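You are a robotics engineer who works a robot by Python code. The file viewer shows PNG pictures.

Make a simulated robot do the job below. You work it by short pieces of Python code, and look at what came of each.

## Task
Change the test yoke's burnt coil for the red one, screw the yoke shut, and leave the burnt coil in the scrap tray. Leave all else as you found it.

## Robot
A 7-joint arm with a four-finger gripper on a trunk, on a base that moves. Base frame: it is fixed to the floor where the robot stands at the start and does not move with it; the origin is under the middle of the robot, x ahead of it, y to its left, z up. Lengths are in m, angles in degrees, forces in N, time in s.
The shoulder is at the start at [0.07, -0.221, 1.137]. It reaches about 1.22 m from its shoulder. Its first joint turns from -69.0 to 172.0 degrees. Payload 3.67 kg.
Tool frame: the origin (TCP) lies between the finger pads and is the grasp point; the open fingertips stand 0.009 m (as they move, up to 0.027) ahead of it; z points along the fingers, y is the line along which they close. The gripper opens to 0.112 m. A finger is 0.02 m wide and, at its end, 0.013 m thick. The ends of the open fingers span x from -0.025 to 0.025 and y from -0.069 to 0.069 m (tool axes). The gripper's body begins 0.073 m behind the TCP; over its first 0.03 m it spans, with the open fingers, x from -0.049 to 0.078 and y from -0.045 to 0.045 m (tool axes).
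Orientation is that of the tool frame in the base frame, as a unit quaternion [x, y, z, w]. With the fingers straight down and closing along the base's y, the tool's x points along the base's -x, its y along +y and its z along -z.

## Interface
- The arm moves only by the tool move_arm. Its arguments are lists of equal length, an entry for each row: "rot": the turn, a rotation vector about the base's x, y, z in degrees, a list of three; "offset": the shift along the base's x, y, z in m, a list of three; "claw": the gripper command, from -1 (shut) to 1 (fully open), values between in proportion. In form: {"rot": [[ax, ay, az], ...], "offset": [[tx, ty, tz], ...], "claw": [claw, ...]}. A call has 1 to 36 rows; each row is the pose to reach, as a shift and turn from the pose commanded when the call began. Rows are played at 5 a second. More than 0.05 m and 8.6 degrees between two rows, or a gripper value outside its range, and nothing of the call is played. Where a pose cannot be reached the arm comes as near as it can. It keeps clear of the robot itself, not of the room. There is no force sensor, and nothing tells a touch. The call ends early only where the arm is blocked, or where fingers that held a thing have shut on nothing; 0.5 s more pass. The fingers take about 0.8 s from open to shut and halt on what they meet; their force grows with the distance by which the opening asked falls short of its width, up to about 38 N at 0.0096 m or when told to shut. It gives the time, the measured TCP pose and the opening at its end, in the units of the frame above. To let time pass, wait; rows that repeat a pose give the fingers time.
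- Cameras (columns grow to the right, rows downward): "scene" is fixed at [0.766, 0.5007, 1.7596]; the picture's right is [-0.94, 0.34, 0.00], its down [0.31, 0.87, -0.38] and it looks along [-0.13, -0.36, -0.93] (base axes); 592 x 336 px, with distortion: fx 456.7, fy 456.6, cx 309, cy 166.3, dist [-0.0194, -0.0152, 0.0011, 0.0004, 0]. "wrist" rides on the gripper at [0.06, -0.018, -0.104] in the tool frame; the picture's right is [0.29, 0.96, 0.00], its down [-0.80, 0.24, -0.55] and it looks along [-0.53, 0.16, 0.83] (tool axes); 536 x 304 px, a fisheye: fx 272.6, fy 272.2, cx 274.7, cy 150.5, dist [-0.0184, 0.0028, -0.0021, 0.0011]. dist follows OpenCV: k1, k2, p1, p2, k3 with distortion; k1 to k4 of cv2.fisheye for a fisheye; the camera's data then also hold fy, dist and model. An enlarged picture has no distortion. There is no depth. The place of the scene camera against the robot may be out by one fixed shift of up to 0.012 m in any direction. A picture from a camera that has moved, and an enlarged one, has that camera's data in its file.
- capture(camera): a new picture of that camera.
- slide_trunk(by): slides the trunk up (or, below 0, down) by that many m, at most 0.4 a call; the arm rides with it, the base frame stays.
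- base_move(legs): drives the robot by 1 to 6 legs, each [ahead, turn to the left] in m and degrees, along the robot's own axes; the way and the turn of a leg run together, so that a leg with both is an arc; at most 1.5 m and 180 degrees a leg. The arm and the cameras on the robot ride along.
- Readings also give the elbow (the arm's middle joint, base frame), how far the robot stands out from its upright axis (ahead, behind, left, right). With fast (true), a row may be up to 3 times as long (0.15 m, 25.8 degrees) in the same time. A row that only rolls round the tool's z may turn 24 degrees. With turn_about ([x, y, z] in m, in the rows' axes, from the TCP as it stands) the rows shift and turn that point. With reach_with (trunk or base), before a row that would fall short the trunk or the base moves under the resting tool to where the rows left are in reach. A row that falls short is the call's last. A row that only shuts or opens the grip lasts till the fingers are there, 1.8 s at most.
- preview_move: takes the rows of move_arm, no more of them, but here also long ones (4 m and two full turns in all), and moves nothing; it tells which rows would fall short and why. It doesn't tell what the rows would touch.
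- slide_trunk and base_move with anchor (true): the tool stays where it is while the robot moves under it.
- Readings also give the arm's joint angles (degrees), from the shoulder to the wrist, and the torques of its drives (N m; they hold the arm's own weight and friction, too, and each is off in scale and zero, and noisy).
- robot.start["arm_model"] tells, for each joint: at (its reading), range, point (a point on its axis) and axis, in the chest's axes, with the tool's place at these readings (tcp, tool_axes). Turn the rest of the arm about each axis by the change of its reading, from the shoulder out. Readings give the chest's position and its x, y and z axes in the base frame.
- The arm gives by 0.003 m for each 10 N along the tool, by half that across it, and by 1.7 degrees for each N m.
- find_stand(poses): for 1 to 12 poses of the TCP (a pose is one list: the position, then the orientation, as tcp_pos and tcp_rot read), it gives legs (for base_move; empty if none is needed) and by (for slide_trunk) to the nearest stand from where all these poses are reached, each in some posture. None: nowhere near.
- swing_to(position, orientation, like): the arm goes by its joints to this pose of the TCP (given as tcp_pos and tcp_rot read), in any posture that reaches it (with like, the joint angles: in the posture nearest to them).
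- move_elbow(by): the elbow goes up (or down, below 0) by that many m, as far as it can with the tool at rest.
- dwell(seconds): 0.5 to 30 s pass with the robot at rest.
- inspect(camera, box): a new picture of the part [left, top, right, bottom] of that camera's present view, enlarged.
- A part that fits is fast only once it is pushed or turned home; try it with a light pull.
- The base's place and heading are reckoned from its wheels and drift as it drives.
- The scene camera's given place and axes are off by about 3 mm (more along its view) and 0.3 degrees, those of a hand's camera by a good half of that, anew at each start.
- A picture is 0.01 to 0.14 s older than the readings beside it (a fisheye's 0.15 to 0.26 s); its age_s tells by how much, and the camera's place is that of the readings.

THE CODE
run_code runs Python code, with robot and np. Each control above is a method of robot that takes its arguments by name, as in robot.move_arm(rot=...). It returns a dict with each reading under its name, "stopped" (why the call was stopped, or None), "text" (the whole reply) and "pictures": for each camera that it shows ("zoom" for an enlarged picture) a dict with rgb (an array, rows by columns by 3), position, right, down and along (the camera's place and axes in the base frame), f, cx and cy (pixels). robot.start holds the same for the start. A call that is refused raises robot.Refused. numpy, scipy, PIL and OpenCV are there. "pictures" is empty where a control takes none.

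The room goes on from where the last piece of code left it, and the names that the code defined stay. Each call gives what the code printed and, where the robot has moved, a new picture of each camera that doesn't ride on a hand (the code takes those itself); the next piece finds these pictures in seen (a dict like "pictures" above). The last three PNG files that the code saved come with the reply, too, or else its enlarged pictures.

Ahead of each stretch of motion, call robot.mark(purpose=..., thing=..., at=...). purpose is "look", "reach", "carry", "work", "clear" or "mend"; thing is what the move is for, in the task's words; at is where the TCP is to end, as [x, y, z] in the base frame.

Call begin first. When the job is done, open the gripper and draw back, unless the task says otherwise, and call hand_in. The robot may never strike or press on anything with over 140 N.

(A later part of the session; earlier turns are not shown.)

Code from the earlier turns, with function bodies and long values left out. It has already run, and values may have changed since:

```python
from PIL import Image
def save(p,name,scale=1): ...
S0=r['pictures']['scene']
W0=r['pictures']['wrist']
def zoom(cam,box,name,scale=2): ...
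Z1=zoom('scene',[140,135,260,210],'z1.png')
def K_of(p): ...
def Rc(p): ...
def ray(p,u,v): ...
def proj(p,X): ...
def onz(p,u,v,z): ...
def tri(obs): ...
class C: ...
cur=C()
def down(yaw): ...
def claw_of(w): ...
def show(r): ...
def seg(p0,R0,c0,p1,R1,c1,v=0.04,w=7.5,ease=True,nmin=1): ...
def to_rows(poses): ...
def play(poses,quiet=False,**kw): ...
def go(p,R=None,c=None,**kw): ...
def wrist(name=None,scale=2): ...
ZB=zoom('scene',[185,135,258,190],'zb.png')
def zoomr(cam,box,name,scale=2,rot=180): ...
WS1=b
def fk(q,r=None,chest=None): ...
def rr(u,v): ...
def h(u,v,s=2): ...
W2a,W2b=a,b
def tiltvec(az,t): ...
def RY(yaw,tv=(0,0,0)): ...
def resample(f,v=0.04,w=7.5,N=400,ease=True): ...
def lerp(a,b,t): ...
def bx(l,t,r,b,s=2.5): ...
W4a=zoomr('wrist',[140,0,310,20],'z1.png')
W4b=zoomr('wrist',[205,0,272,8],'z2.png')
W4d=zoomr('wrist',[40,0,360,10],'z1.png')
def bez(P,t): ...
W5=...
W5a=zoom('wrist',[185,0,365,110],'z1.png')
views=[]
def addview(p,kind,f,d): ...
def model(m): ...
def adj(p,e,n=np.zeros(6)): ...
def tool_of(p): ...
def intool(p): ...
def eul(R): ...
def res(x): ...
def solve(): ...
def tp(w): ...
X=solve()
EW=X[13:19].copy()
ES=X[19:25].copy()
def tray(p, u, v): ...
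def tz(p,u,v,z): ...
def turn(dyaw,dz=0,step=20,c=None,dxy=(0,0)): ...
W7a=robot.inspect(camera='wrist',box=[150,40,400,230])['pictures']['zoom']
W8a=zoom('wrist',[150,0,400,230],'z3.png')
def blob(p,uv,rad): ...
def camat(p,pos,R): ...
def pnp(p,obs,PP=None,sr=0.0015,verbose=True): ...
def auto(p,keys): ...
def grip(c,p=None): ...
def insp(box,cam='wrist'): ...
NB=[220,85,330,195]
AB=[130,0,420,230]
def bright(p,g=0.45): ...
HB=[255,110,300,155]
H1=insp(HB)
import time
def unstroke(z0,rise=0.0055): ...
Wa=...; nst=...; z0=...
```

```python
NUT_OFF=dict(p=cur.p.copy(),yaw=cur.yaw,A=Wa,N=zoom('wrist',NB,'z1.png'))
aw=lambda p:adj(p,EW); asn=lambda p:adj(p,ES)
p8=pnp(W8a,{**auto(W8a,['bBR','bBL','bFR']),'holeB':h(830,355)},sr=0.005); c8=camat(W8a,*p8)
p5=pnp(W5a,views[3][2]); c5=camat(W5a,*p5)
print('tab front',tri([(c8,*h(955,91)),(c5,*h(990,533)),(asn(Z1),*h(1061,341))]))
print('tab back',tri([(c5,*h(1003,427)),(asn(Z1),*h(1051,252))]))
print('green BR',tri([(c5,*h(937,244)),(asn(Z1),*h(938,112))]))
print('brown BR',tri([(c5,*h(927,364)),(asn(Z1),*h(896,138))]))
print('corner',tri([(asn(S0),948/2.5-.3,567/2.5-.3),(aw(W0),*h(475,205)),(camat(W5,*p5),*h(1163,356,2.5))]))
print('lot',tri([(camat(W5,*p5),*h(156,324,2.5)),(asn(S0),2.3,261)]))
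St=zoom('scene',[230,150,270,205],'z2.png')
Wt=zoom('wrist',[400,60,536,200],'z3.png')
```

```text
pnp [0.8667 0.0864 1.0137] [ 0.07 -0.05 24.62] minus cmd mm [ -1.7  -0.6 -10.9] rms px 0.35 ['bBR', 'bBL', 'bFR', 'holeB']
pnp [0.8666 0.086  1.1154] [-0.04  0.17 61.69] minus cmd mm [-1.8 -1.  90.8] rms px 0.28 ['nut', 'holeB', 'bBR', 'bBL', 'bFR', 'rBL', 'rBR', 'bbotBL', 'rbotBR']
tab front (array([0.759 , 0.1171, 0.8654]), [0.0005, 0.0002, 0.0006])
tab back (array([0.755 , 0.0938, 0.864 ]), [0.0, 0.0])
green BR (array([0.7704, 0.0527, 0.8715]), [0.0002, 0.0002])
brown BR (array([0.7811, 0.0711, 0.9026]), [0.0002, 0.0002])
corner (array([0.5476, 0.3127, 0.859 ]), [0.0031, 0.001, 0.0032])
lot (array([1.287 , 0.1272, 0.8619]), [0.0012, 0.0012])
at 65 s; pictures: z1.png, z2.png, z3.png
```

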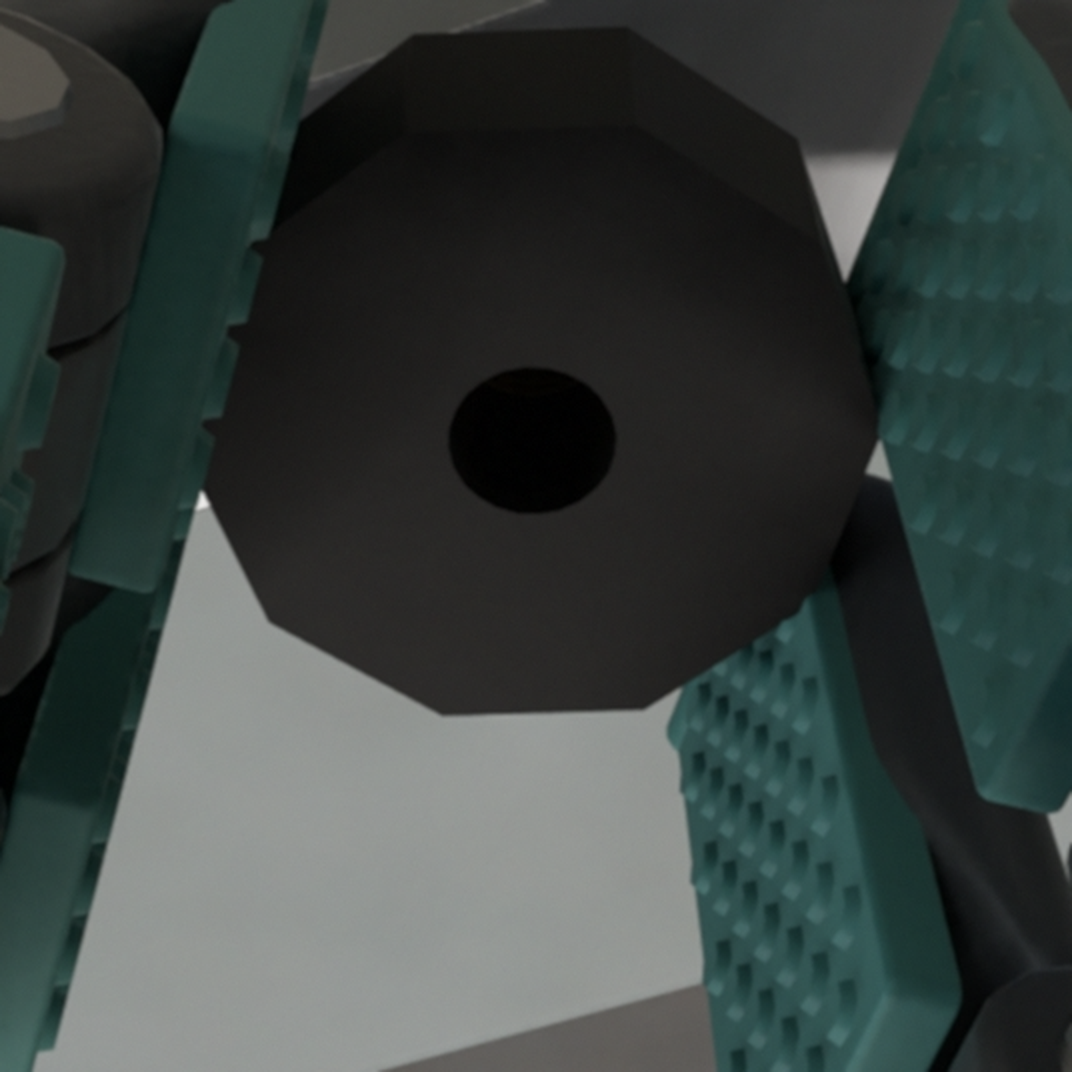

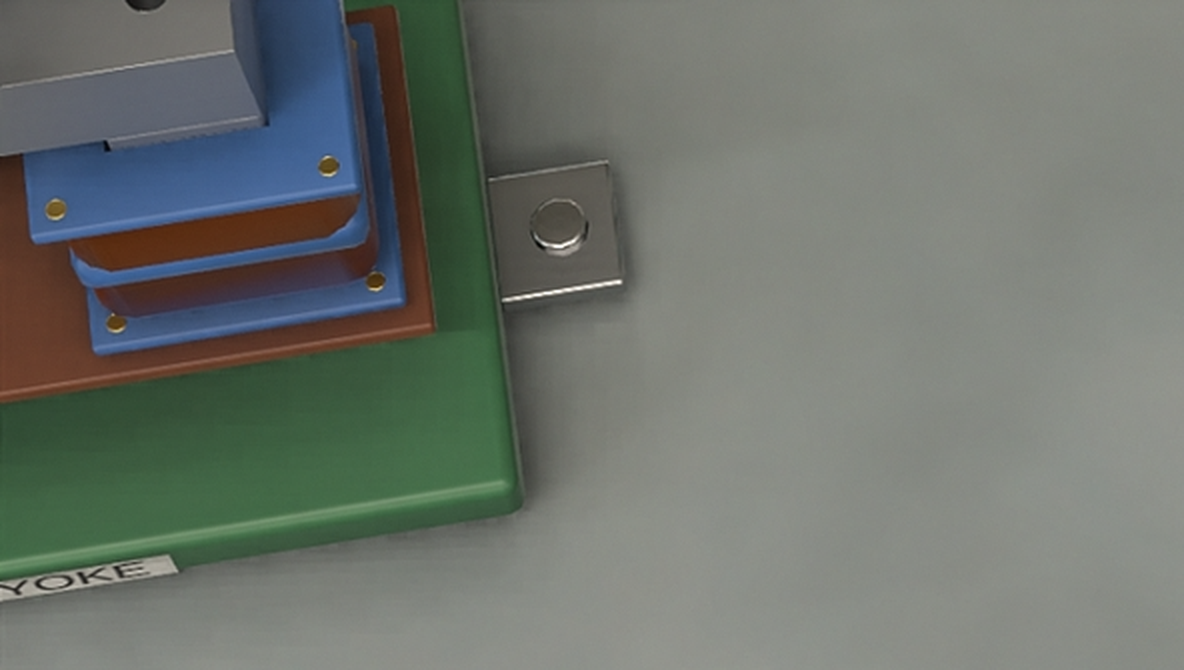

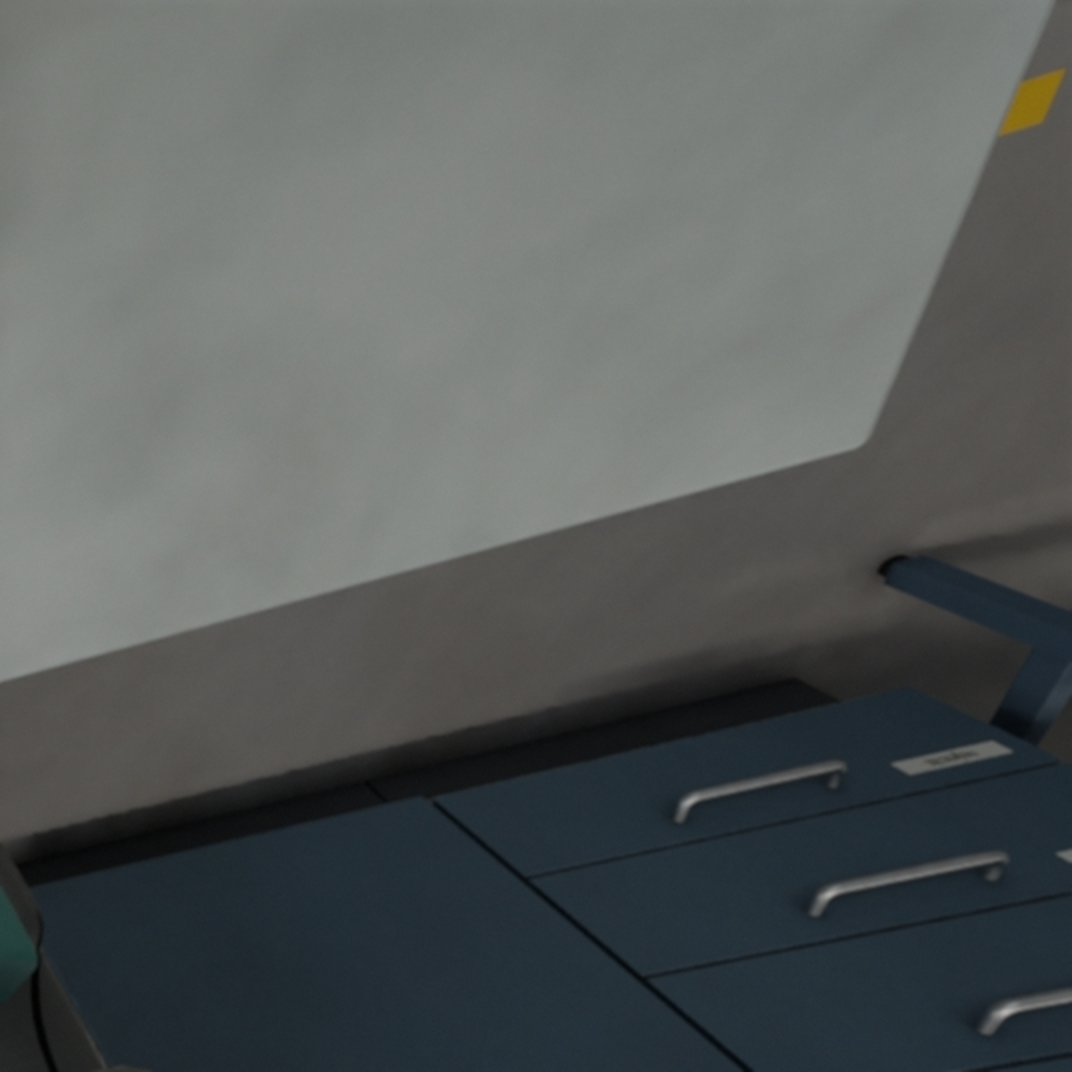

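```python
YAW=X[2]; U=np.array([np.cos(np.radians(YAW)),np.sin(np.radians(YAW)),0]); V=np.array([-U[1],U[0],0]); C0=np.array([X[0],X[1],0]); ZT=0.8605
def B(u,v,z): return C0+u*U+v*V+np.array([0,0,z])
def toB(p): p=np.array(p)-C0; return np.array([p@U,p@V,p[...,2]]).T
br=tri([(aw(W2b),*rr(760,1062)),(aw(WS1),*rr(497,1023))])[0]; p3=tri([(aw(W2b),*rr(579,486)),(aw(WS1),*rr(750,262))])[0]
n=np.cross(U,p3-br); n/=np.linalg.norm(n)
def onpl(p,u,v,n,q): o,d=ray(p,u,v); return o+d*((q-o)@n)/(d@n)
print('BR',toB(br),'p3',toB(p3),'TR',toB(onpl(aw(W2b),*rr(855,469),n,br)),'TL',toB(onpl(aw(W2b),*rr(78,338),n,br)))
pbr=onz(aw(W4a),*rr(872,514),0.863); print('parcel BR',toB(pbr),'TR',toB(tri([(aw(W4d),*rr(479,686)),(aw(W2b),*rr(220,195))])[0]),'coil',toB(onz(aw(W4b),*rr(519,606),0.912)))
robot.mark(purpose='carry',thing="test yoke's nut",at=B(-0.16,0.10,0.8905).tolist())
r=robot.slide_trunk(by=0.09); cur.r=r; show(r); cur.p=cur.p+[0,0,0.09]
W10=zoom('wrist',[170,0,380,190],'z1.png'); tp(W10); S10=zoom('scene',[140,115,260,195],'z2.png')
pnp(W10,auto(W10,['bBR','bBL','rBL']))
```

```text
BR [-0.2763 -0.0821  0.8676] p3 [-0.134  -0.2166  1.1009] TR [-0.2774 -0.2329  1.129 ] TL [ 0.1419 -0.2333  1.1298]
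parcel BR [ 0.1752 -0.2089  0.863 ] TR [ 0.1727 -0.3616  1.1274] coil [ 0.1084 -0.3456  0.912 ]
t 66.9 stopped None tcp [0.8674 0.0868 1.115 ] rv [ 0.19  0.17 43.54] open 0.0322
  q [93.0, 12.4, 79.9, 71.1, 96.1, 82.1, -165.6] tau [62.16, 0.89, 23.88, -1.35, 0.29, 0.0, 0.12] elbow [0.5822, -0.2982, 1.399] base [-0.0018, 0.0012, 0.3] trunk [-0.825, 0.015]
tool [0.8672 0.0854 1.1134] [ 0.22  0.18 43.58] cmd [0.8684 0.087  1.1146] diff mm [-1.2 -1.6 -1.2]
pnp [0.8669 0.086  1.1139] [ 0.22  0.18 43.55] minus cmd mm [-1.5 -1.  -0.7] rms px 0.27 ['bBR', 'bBL', 'rBL']
at 67 s; pictures: scene, z1.png, z2.png
```

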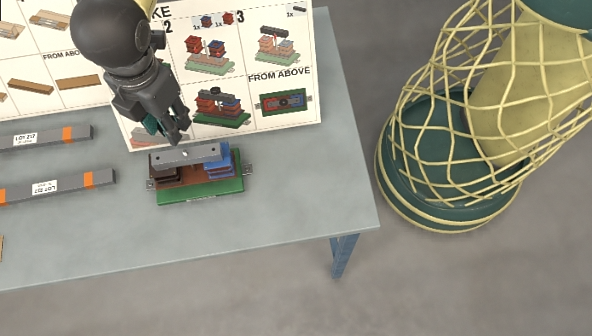

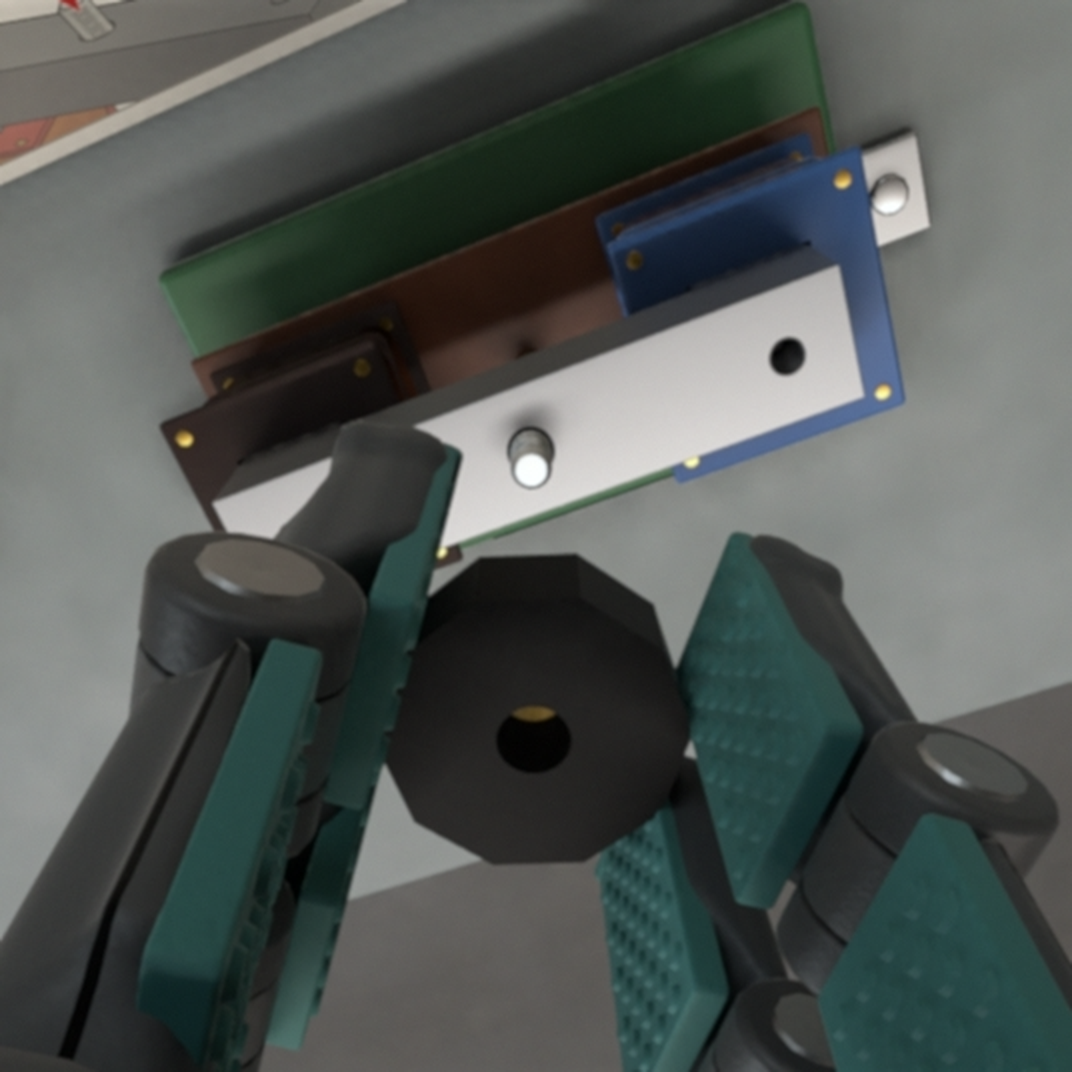

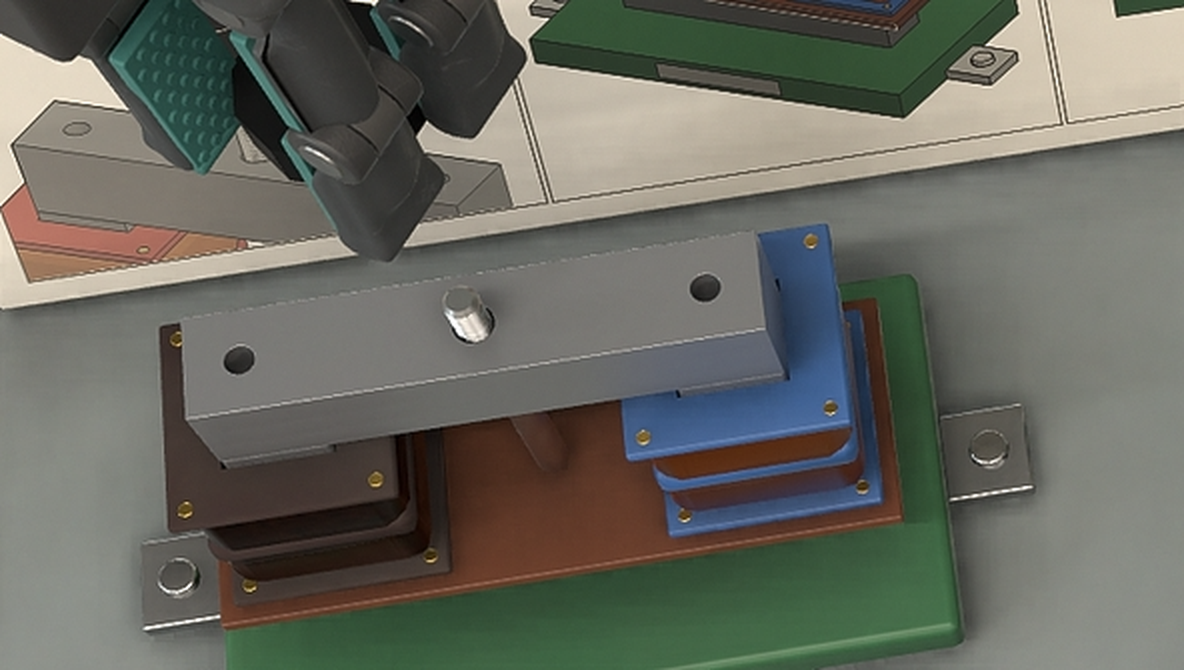

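```python
W10s=insp([250,35,300,85])
def clear(q=None):
    p,R,pts=fk(q or cur.r['joint angles'])
    arm=np.vstack([np.linspace(pts[a],pts[b],30) for a,b in ((1,2),(2,3),(3,4),(4,5))]); out=[]
    for u0,u1,vb,vt in ((-0.277,0.142,-0.082,-0.236),(0.173,0.595,-0.209,-0.365)):
        S=np.array([B(u,lerp(vb,vt,t),lerp(0.865,1.13,t)) for u in np.linspace(u0,u1,43) for t in np.linspace(0,1,31)])
        out.append(np.linalg.norm(arm[:,None]-S[None],axis=2).min())
    return np.round(out,3)
def path(ctrl,yaw=None,c=None,v=0.04,w=7.5,tv0=None,tv1=None,run=True):
    p0=cur.p.copy(); y0=cur.yaw; y1=y0 if yaw is None else yaw; c0=cur.c; c1=c0 if c is None else c
    t0=np.array(getattr(cur,'tv',(0,0,0)),float); t1=t0 if tv1 is None else np.array(tv1,float)
    sm=lambda t:t*t*(3-2*t)
    ps=resample(lambda t:(bez([p0]+list(ctrl),t),RY(lerp(y0,y1,sm(t)),lerp(t0,t1,sm(t))),float(lerp(c0,c1,t))),v=v,w=w)
    if not run: return ps
    r=play(ps)
    if not r['stopped']: cur.yaw=y1; cur.tv=t1
    print('  arm axis to sheets',clear()); return r
NUTP=B(-0.16,0.10,0.8905)
path([B(-0.16,0.10,1.10),B(-0.16,0.10,0.93)],yaw=YAW)
W11=zoom('wrist',[170,0,380,190],'z1.png'); tp(W11); S11=zoom('scene',[230,130,350,240],'z2.png')
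```

```text
t 69.6 stopped None tcp [0.7254 0.2108 0.93  ] rv [-0.24  0.09 -9.64] open 0.0322
  q [84.2, 3.7, 71.7, 79.4, 87.5, 70.8, -93.3] tau [57.84, -1.34, 24.39, 0.53, -0.07, -0.14, 0.0] elbow [0.5876, -0.223, 1.3126] base [-0.0018, 0.0012, 0.3] trunk [-0.825, 0.015]
  arm axis to sheets [0.131 0.407]
tool [0.7242 0.2102 0.93  ] [-0.16  0.05 -9.52] cmd [0.7266 0.2121 0.93  ] diff mm [-2.3 -1.9 -0. ]
at 70 s; pictures: scene, z1.png, z2.png
```

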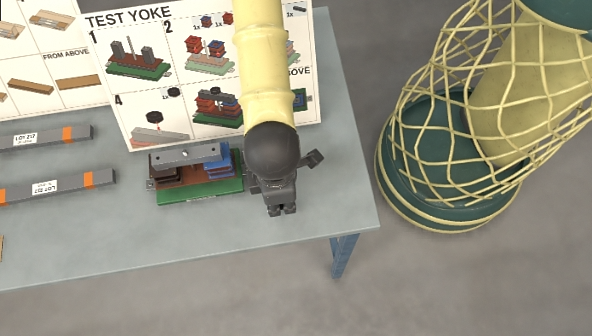

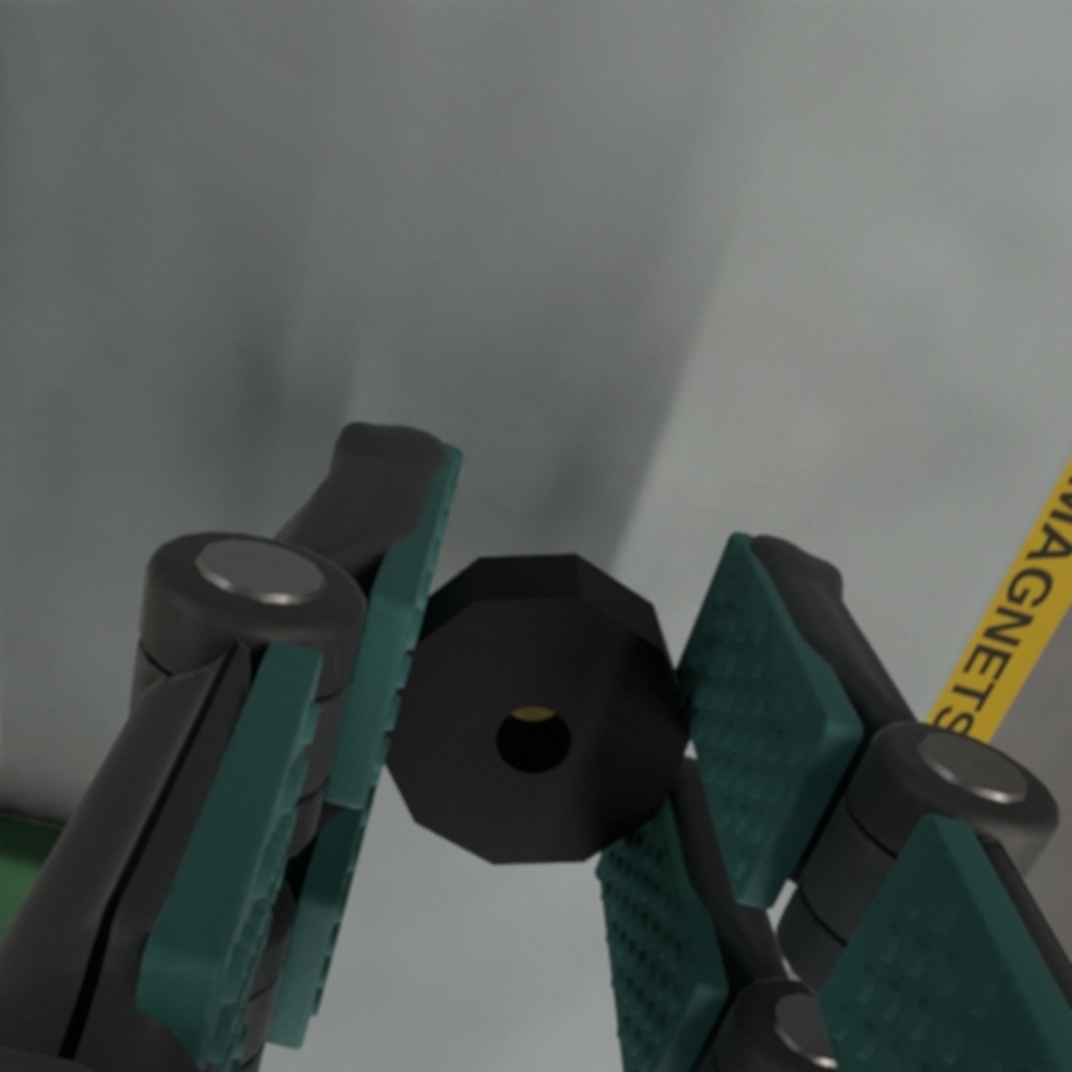

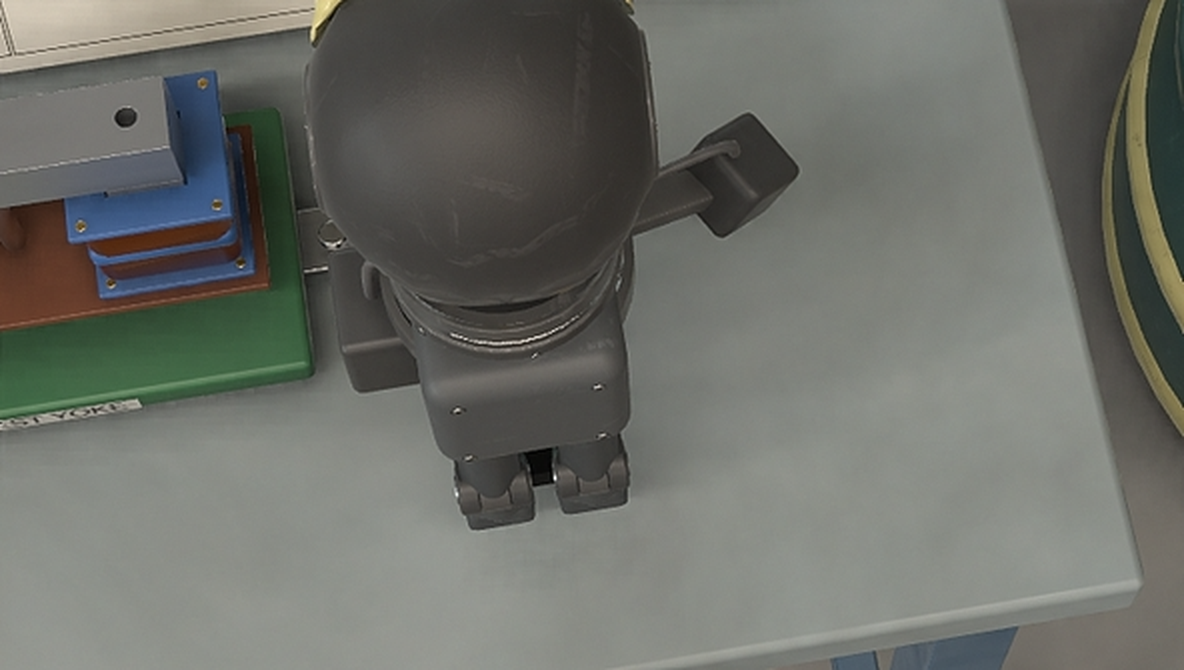

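```python
def zrows(zs,c=None,xy=None):
    xy=cur.p[:2] if xy is None else xy
    return play([(np.array([xy[0],xy[1],z]),cur.R,cur.c if c is None else c) for z in zs])
zrows([0.915,0.901,0.894,0.891,0.8895])
W12=zoom('wrist',[170,0,380,190],'z1.png'); tp(W12); print(clear())
```

```text
t 70.7 stopped None tcp [0.7235 0.2129 0.8909] rv [-0.11 -0.01 -9.64] open 0.0322
  q [81.9, 2.7, 70.2, 76.9, 86.1, 68.8, -94.0] tau [50.16, -1.86, 19.19, 0.74, 0.02, -0.27, 0.02] elbow [0.5848, -0.2146, 1.2898] base [-0.0018, 0.0012, 0.3] trunk [-0.825, 0.015]
tool [0.725  0.211  0.8914] [-0.18 -0.07 -9.54] cmd [0.7266 0.2121 0.8895] diff mm [-1.5 -1.2  1.9]
[0.107 0.404]
at 71 s; pictures: scene, z1.png
```

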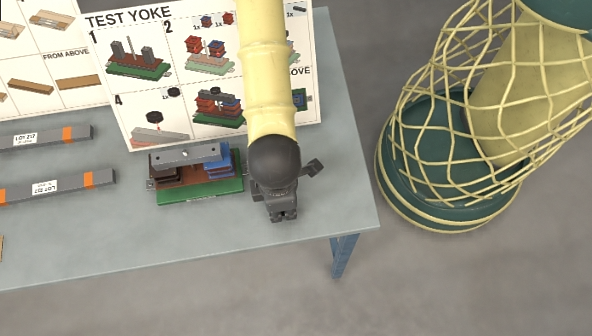

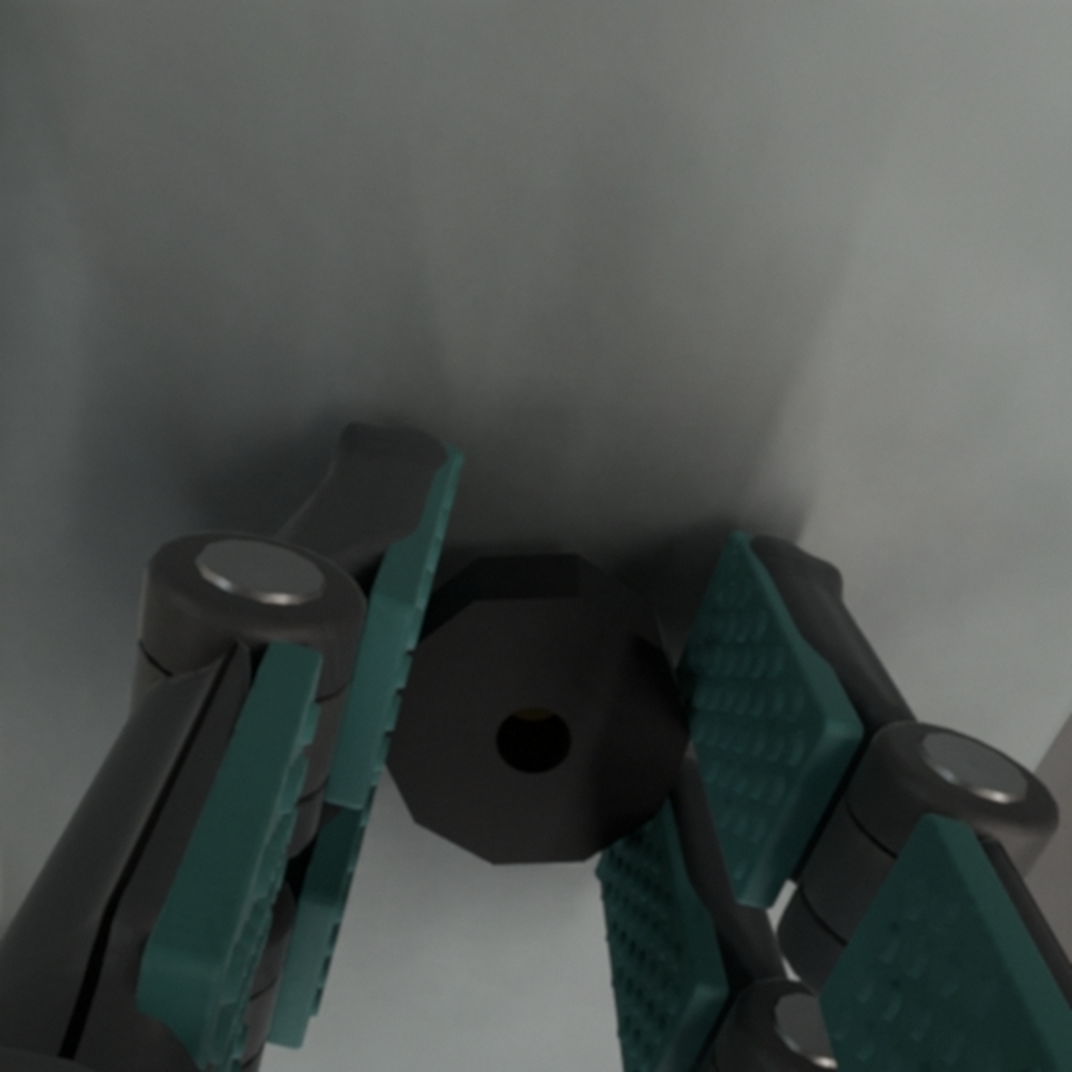

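```python
robot.mark(purpose='clear',thing="test yoke's nut",at=B(-0.16,0.10,0.95).tolist())
grip(claw_of(0.052),cur.p+[0,0,0.001])
W13=zoom('wrist',NB,'z3.png'); NUT_T=dict(p=cur.p.copy(),yaw=cur.yaw,N=W13); tp(W13)
OFF=np.array([0.0014,0.0008,0.0006])
BARP=B(0,0,0.9905)+OFF
robot.mark(purpose='reach',thing="test yoke's top bar",at=BARP.tolist())
ctrl=[B(-0.16,0.10,1.06),B(-0.08,0.05,1.09),BARP+[0,0,0.10],BARP+[0,0,0.07],BARP+[0,0,0.022]]
print(np.array([toB(p[0]) for p in path(ctrl,run=False)]))
path(ctrl)
W14=zoom('wrist',[150,0,400,200],'z1.png'); tp(W14); S14=zoom('scene',[250,170,310,220],'z2.png')
pnp(W14,auto(W14,['bBR','bFR','bFL']))
```

```text
tool [0.7247 0.2132 0.8896] [ 0.   -0.01 -9.49] cmd [0.7266 0.2121 0.8905] diff mm [-1.9  1.  -0.9]
[[-0.1598  0.0999  0.9031]
 [-0.1579  0.0987  0.9315]
 [-0.1512  0.0945  0.9688]
 [-0.1386  0.0867  1.0038]
 [-0.1192  0.0747  1.0341]
 [-0.0934  0.0588  1.057 ]
 [-0.0632  0.0403  1.0706]
 [-0.031   0.0206  1.0725]
 [-0.0042  0.0043  1.0533]
 [ 0.0011  0.0011  1.0257]
 [ 0.0012  0.001   1.0131]]
t 74.5 stopped None tcp [0.8688 0.0881 1.0129] rv [-0.11 -0.01 -9.64] open 0.0518
  q [88.4, 10.8, 75.1, 68.6, 94.0, 75.3, -112.9] tau [62.5, 0.67, 23.15, -0.97, -0.16, -0.16, 0.09] elbow [0.5911, -0.2862, 1.3528] base [-0.0018, 0.0012, 0.3] trunk [-0.825, 0.015]
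  arm axis to sheets [0.166 0.346]
tool [0.8683 0.0866 1.0128] [-0.17 -0.17 -9.43] cmd [0.8687 0.0873 1.0131] diff mm [-0.4 -0.7 -0.3]
pnp [0.8692 0.0871 1.013 ] [-0.16 -0.17 -9.46] minus cmd mm [ 0.6 -0.2 -0.1] rms px 0.17 ['bFR', 'bFL']
at 74 s; pictures: scene, z3.png, z1.png, z2.png
```

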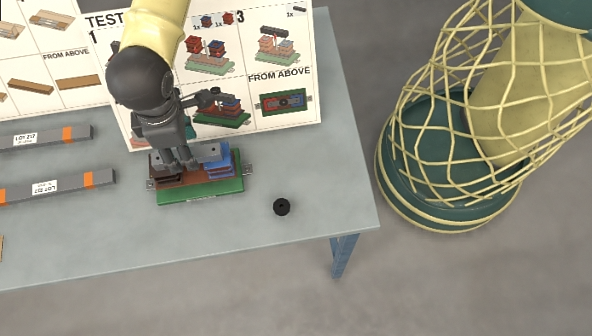

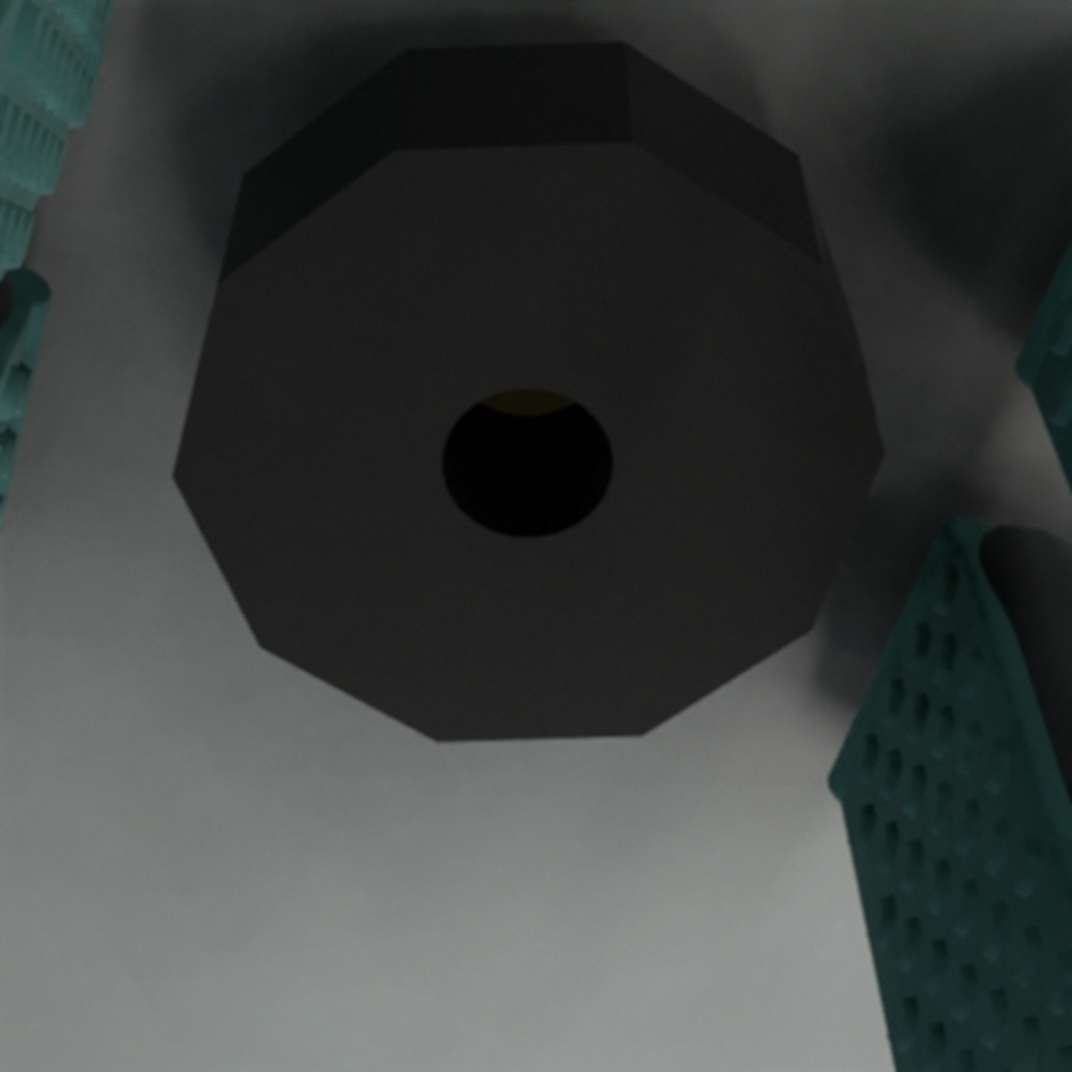

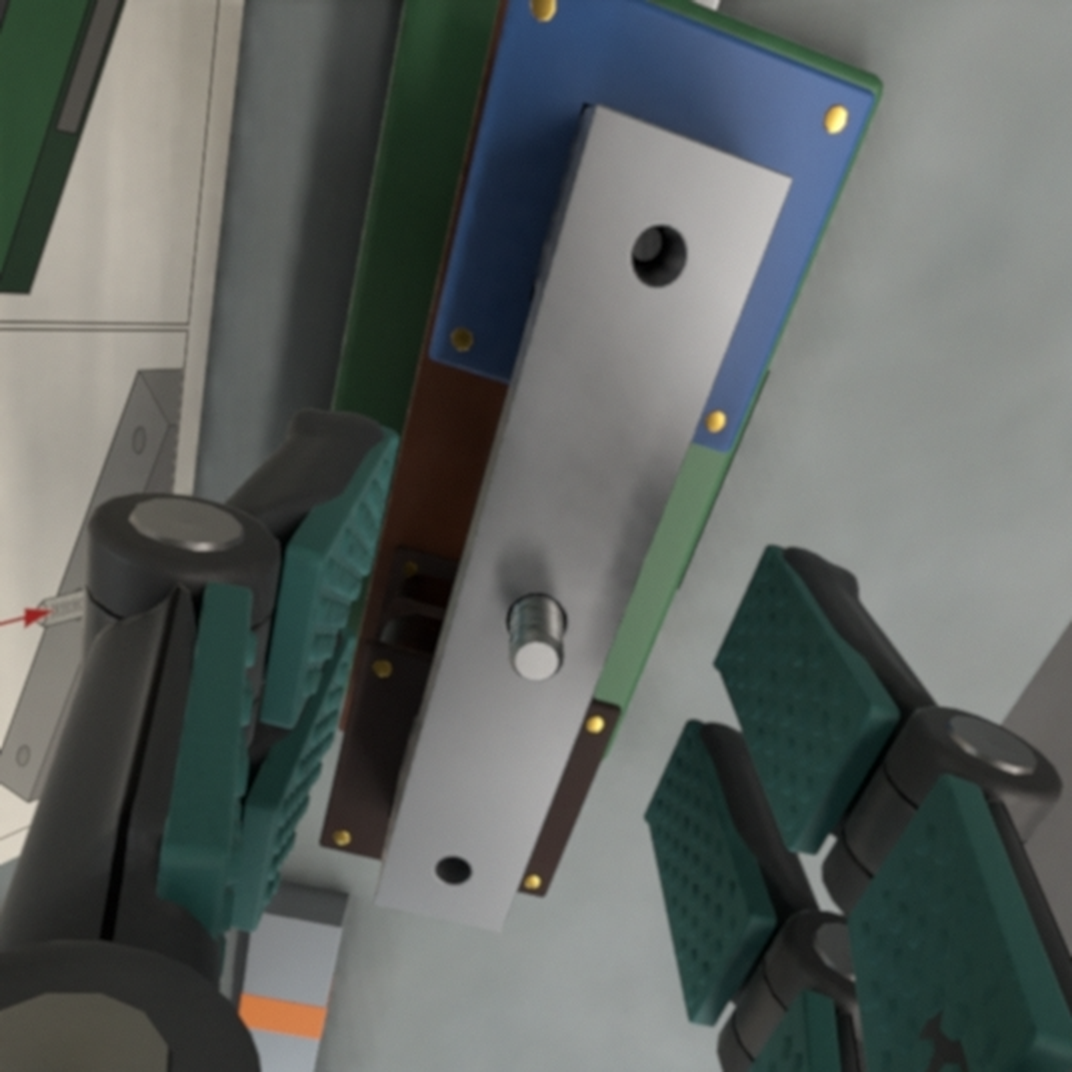

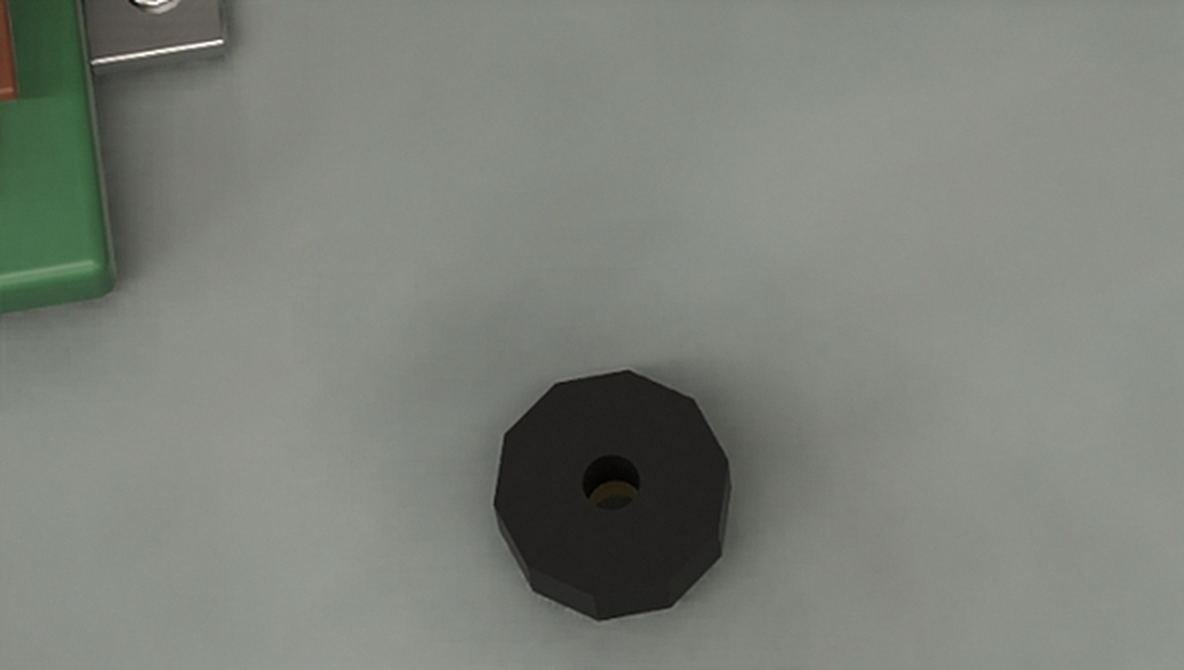

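```python
def addauto(p,keys,man={}):
    o=auto(p,keys); o.update({k:h(*v) for k,v in man.items()}); views.append((p,'w',o)); return o
o14=addauto(W14,['bFR','bFL','bBL','rBR','rFR','rBL','rFL'],dict(holeB=(659.5,256),holeR=(453.5,870)))
o10=addauto(W10,['bBR','bBL','bFR','rBL','rBR'],dict(holeB=(787.5,356)))
addauto(W7a,['bBR','bBL','rBL','bbotBL'])
X=solve(); EW=X[13:19].copy(); ES=X[19:25].copy(); P=model(X[:13])
YAW=X[2]; U=np.array([np.cos(np.radians(YAW)),np.sin(np.radians(YAW)),0]); V=np.array([-U[1],U[0],0]); C0=np.array([X[0],X[1],0])
p14=pnp(W14,o14); p10=pnp(W10,o10); c14=camat(W14,*p14); c10=camat(W10,*p10); print('tool in B',toB(p14[0]))
t=tri([(c14,*h(535.5,660)),(c10,*h(531,471.5)),(asn(S10),*h(460,302))]); print('stud',toB(t[0]),t[1])
for nm,a,b in (('BR',(597,105),(838,265)),('FR',(793,178),(864,397))):
    t=tri([(c14,*h(*a)),(c10,*h(*b))]); print(nm,toB(t[0]),t[1])
```

```text
chi2 119.51627610200329 147
[('cx', 0.8673, 0.0002), ('cy', 0.0866, 0.0003), ('yaw', -9.7163, 0.0847), ('a', 0.0521, 0.0001), ('zbar', 0.9843, 0.0009), ('znut', 1.0045, 0.0009), ('ztop', 0.9564, 0.0008), ('zbot', 0.9074, 0.0009), ('s', 0.0216, 0.0), ('bu', 0.0001, 0.0001), ('bv', 0.0001, 0.0001), ('ru', 0.0001, 0.0001), ('rv', 0.0001, 0.0001)]
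ew [-0.0008 -0.0009 -0.002  -0.0012  0.0037  0.0002] [0.0002 0.0006 0.0007 0.001  0.0011 0.001 ]
es [-0.005  -0.0058 -0.0031  0.0079  0.0022 -0.0007]
[[ 0.     -0.      0.     -0.0004  0.0003 -0.    ]
 [-0.0001 -0.0002 -0.0004 -0.0002  0.0037 -0.    ]
 [-0.      0.0001  0.0001 -0.0007  0.0002  0.0019]
 [ 0.      0.0004  0.0004  0.0012 -0.0009 -0.0002]
 [-0.0001  0.0002  0.0002  0.0014  0.0006  0.0002]
 [ 0.0004 -0.0003  0.0002  0.0002 -0.0002 -0.0008]
 [ 0.0006  0.0004  0.0001  0.001  -0.0009 -0.0017]
 [-0.0001  0.0004  0.0003  0.0012  0.0001  0.0001]
 [-0.0008 -0.001  -0.0008 -0.0018  0.0009  0.0009]
 [ 0.0003 -0.0019  0.      0.      0.      0.    ]]
pnp [0.8691 0.0869 1.013 ] [-0.1  -0.2  -9.57] minus cmd mm [ 0.4 -0.3 -0.1] rms px 0.23 ['bFR', 'bFL', 'bBL', 'rBR', 'rFR', 'rBL', 'rFL', 'holeB', 'holeR']
pnp [0.867  0.0861 1.1139] [ 0.22  0.16 43.59] minus cmd mm [ -1.7  -1.2 100.8] rms px 0.24 ['bBR', 'bBL', 'bFR', 'rBL', 'rBR', 'holeB']
tool in B [0.0017 0.0006 1.013 ]
stud [0.0004 0.0004 0.9961] [0.0005, 0.0003, 0.0003]
BR [-0.0644 -0.0124  0.9848] [0.0001, 0.0001]
FR [-0.0645  0.0125  0.9845] [0.0001, 0.0001]
at 74 s; pictures: none, as the robot has not moved
```

```python
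BARP=B(0,0,0.9915)+[0.0002,0.0004,0]
cur.yaw=YAW-0.1; Rb=RY(cur.yaw)
play([(BARP+[0,0,0.011],Rb,claw_of(0.048)),(BARP+[0,0,0.003],Rb,claw_of(0.042)),(BARP,Rb,claw_of(0.036)),(BARP,Rb,-1)])
BB=[130,0,420,220]
W15=zoom('wrist',BB,'z1.png'); tp(W15); W15n=zoom('wrist',NB,'z2.png')
p15=pnp(W15,auto(W15,['bFR','bBR','bBL','rBL'])); print(toB(p15[0]))
```

```text
t 75.8 stopped None tcp [0.866  0.0877 0.9919] rv [-0.11 -0.01 -9.87] open 0.0254
  q [86.5, 10.7, 75.6, 68.2, 92.3, 74.8, -112.5] tau [61.88, -0.87, 23.02, -0.04, 0.32, -0.3, 0.14] elbow [0.585, -0.2836, 1.3369] base [-0.0018, 0.0012, 0.3] trunk [-0.825, 0.015]
tool [0.8664 0.0873 0.9914] [-0.   -0.08 -9.8 ] cmd [0.8675 0.087  0.9915] diff mm [-1.1  0.3 -0.1]
pnp [0.8659 0.0873 0.9917] [-0.   -0.08 -9.81] minus cmd mm [-1.6  0.2  0.2] rms px 0.11 ['bFR', 'bBR', 'bBL']
[-0.0015  0.0004  0.9917]
at 76 s; pictures: scene, z1.png, z2.png
```

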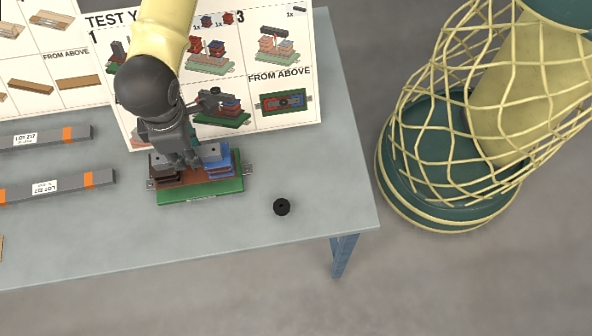

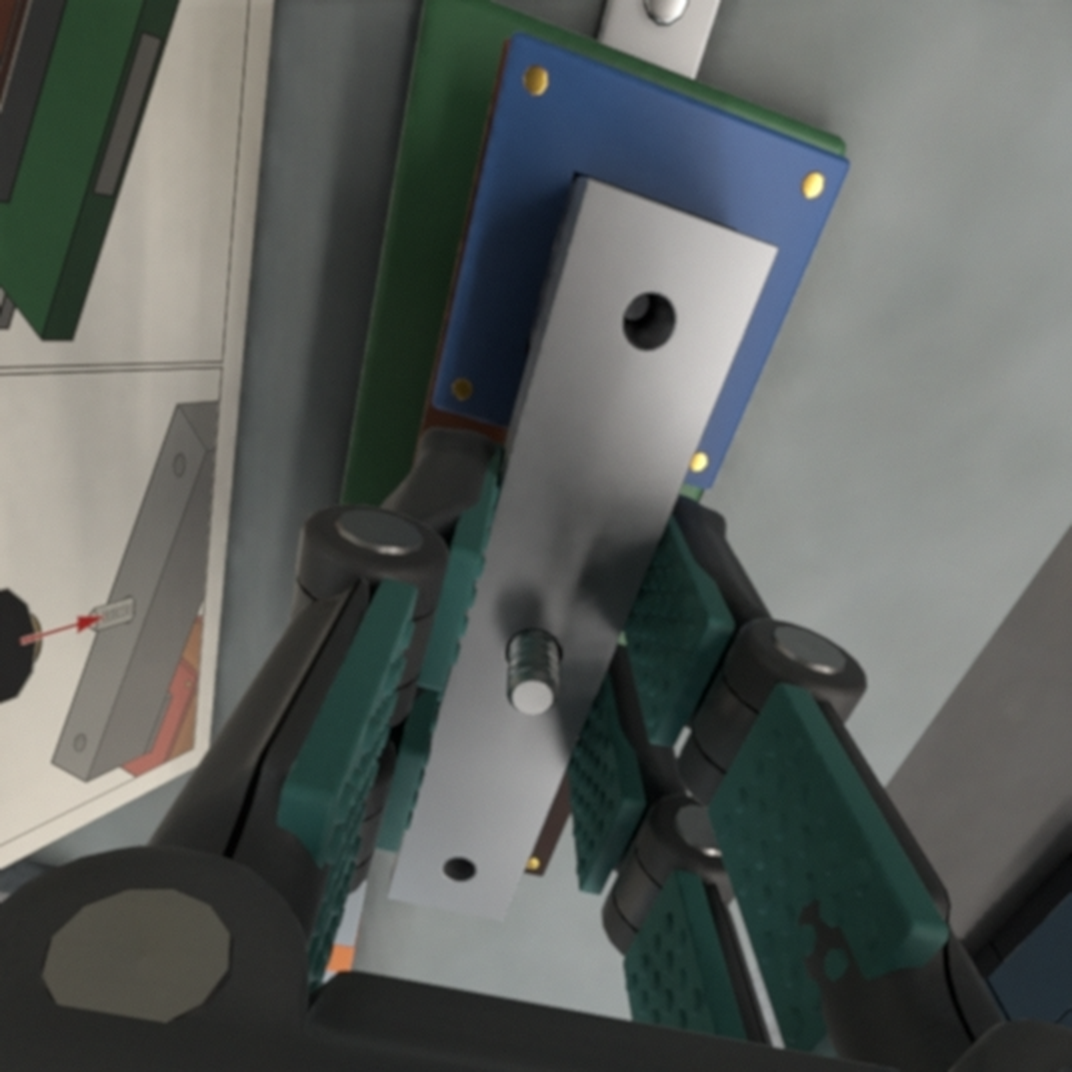

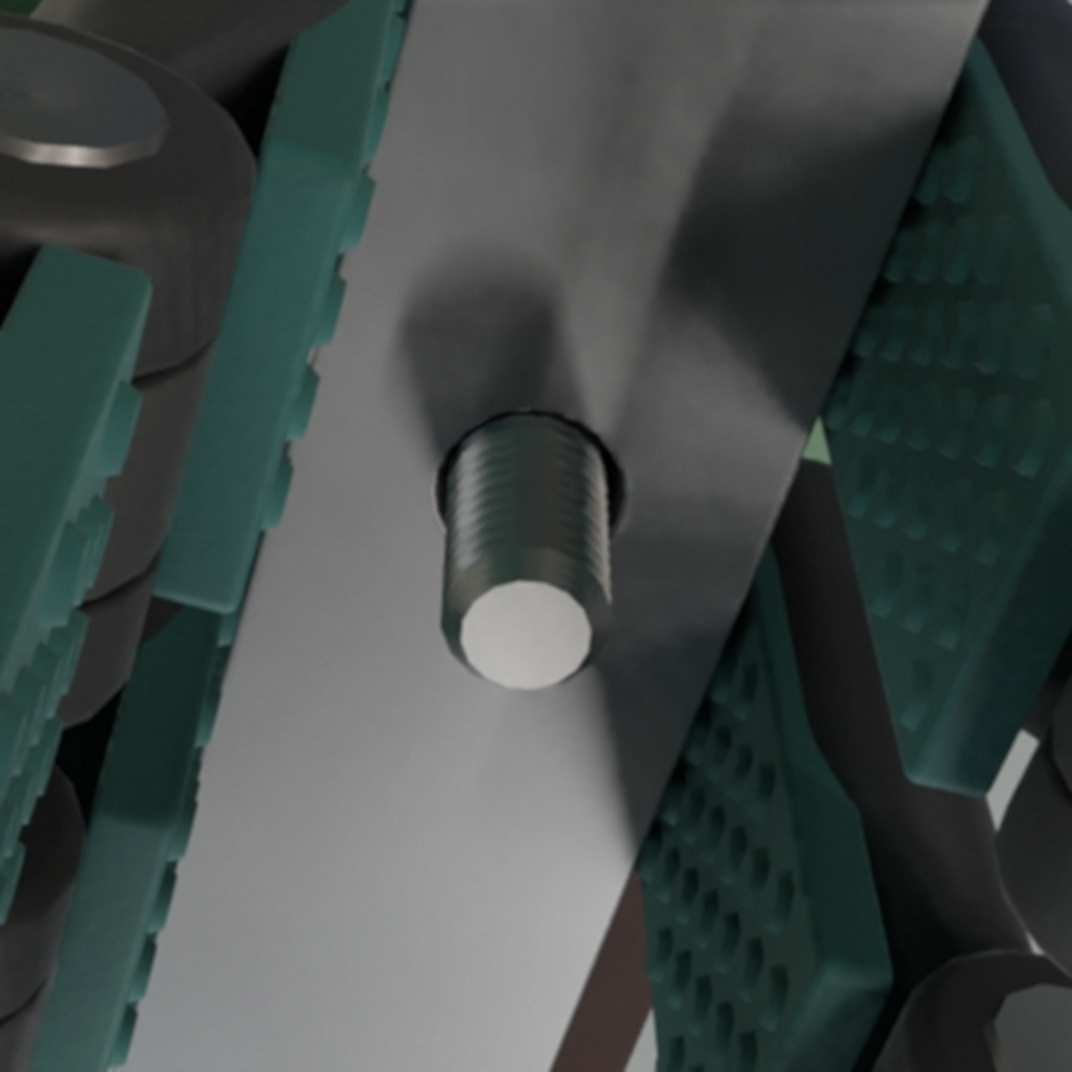

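```python
def onv(p,u,v,vv): return toB(onpl(p,u,v,V,B(0,vv,0)))
for nm,uv in dict(top=(582,234),bot=(611,300),leg=(613,308)).items(): print(nm,onv(asn(ZB),*h(*uv),0.0125))
BAR_ON=dict(p=cur.p.copy(),yaw=cur.yaw,A=W15,N=W15n,pose=p15)
robot.mark(purpose='carry',thing="test yoke's top bar",at=B(0,0.11,0.892).tolist())
zrows([0.995,1.002,1.012,1.024,1.036,1.043])
W16=zoom('wrist',BB,'z1.png'); tp(W16); W16n=zoom('wrist',NB,'z2.png'); S16=zoom('scene',[140,115,260,195],'z3.png')
p16=pnp(W16,auto(W16,['bFR','bBR','bBL'])); print(toB(p16[0]))
print(robot.preview_move(**to_rows(path([B(0,0.12,1.07),B(0,0.11,1.03),B(0,0.11,0.892)],run=False)))['text'])
```

```text
top [-0.0643  0.0125  0.9831]
bot [-0.0644  0.0125  0.9575]
leg [-0.0642  0.0125  0.9544]
time_s: 77.3
tcp_pos: [0.8662, 0.0858, 1.0421]
tcp_rot: [0.085, 0.996, -0.001, 0.001]
opening: 0.0
joint angles: [89.6, 11.7, 76.7, 70.2, 94.1, 77.3, -112.1]
joint torques: [61.34, 0.17, 23.23, -1.53, 0.13, -0.02, 0.01]
elbow: [0.5864, -0.288, 1.3669]
joints allow a turn about the tool's z of: [280.0, -60.0]
trunk travel left (down, up): [-0.827, 0.013]
robot x, y, heading: [-0.0018, 0.0012, 0.3]
stands out: [0.925, 0.28, 0.3, 0.383]
chest position: [-0.0011, 0.0, 1.3786]
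chest axes: [[1.0, 0.0001, 0.0001], [-0.0001, 1.0, 0.0002], [-0.0001, -0.0002, 1.0]]
stopped in row 6: the held thing left the tool; the commanded pose is now the measured one
tool [0.8647 0.0856 1.0418] [-0.16 -0.07 -9.82] cmd [0.8662 0.0858 1.0421] diff mm [-1.5 -0.2 -0.3]
pnp [0.8658 0.086  1.0382] [-0.15 -0.09 -9.82] minus cmd mm [-0.4  0.2 -3.9] rms px 0.2 ['bFR', 'bBR', 'bBL']
[-0.0013 -0.0008  1.0382]
every row is in reach
at 77 s; pictures: scene, z1.png, z2.png, z3.png
```

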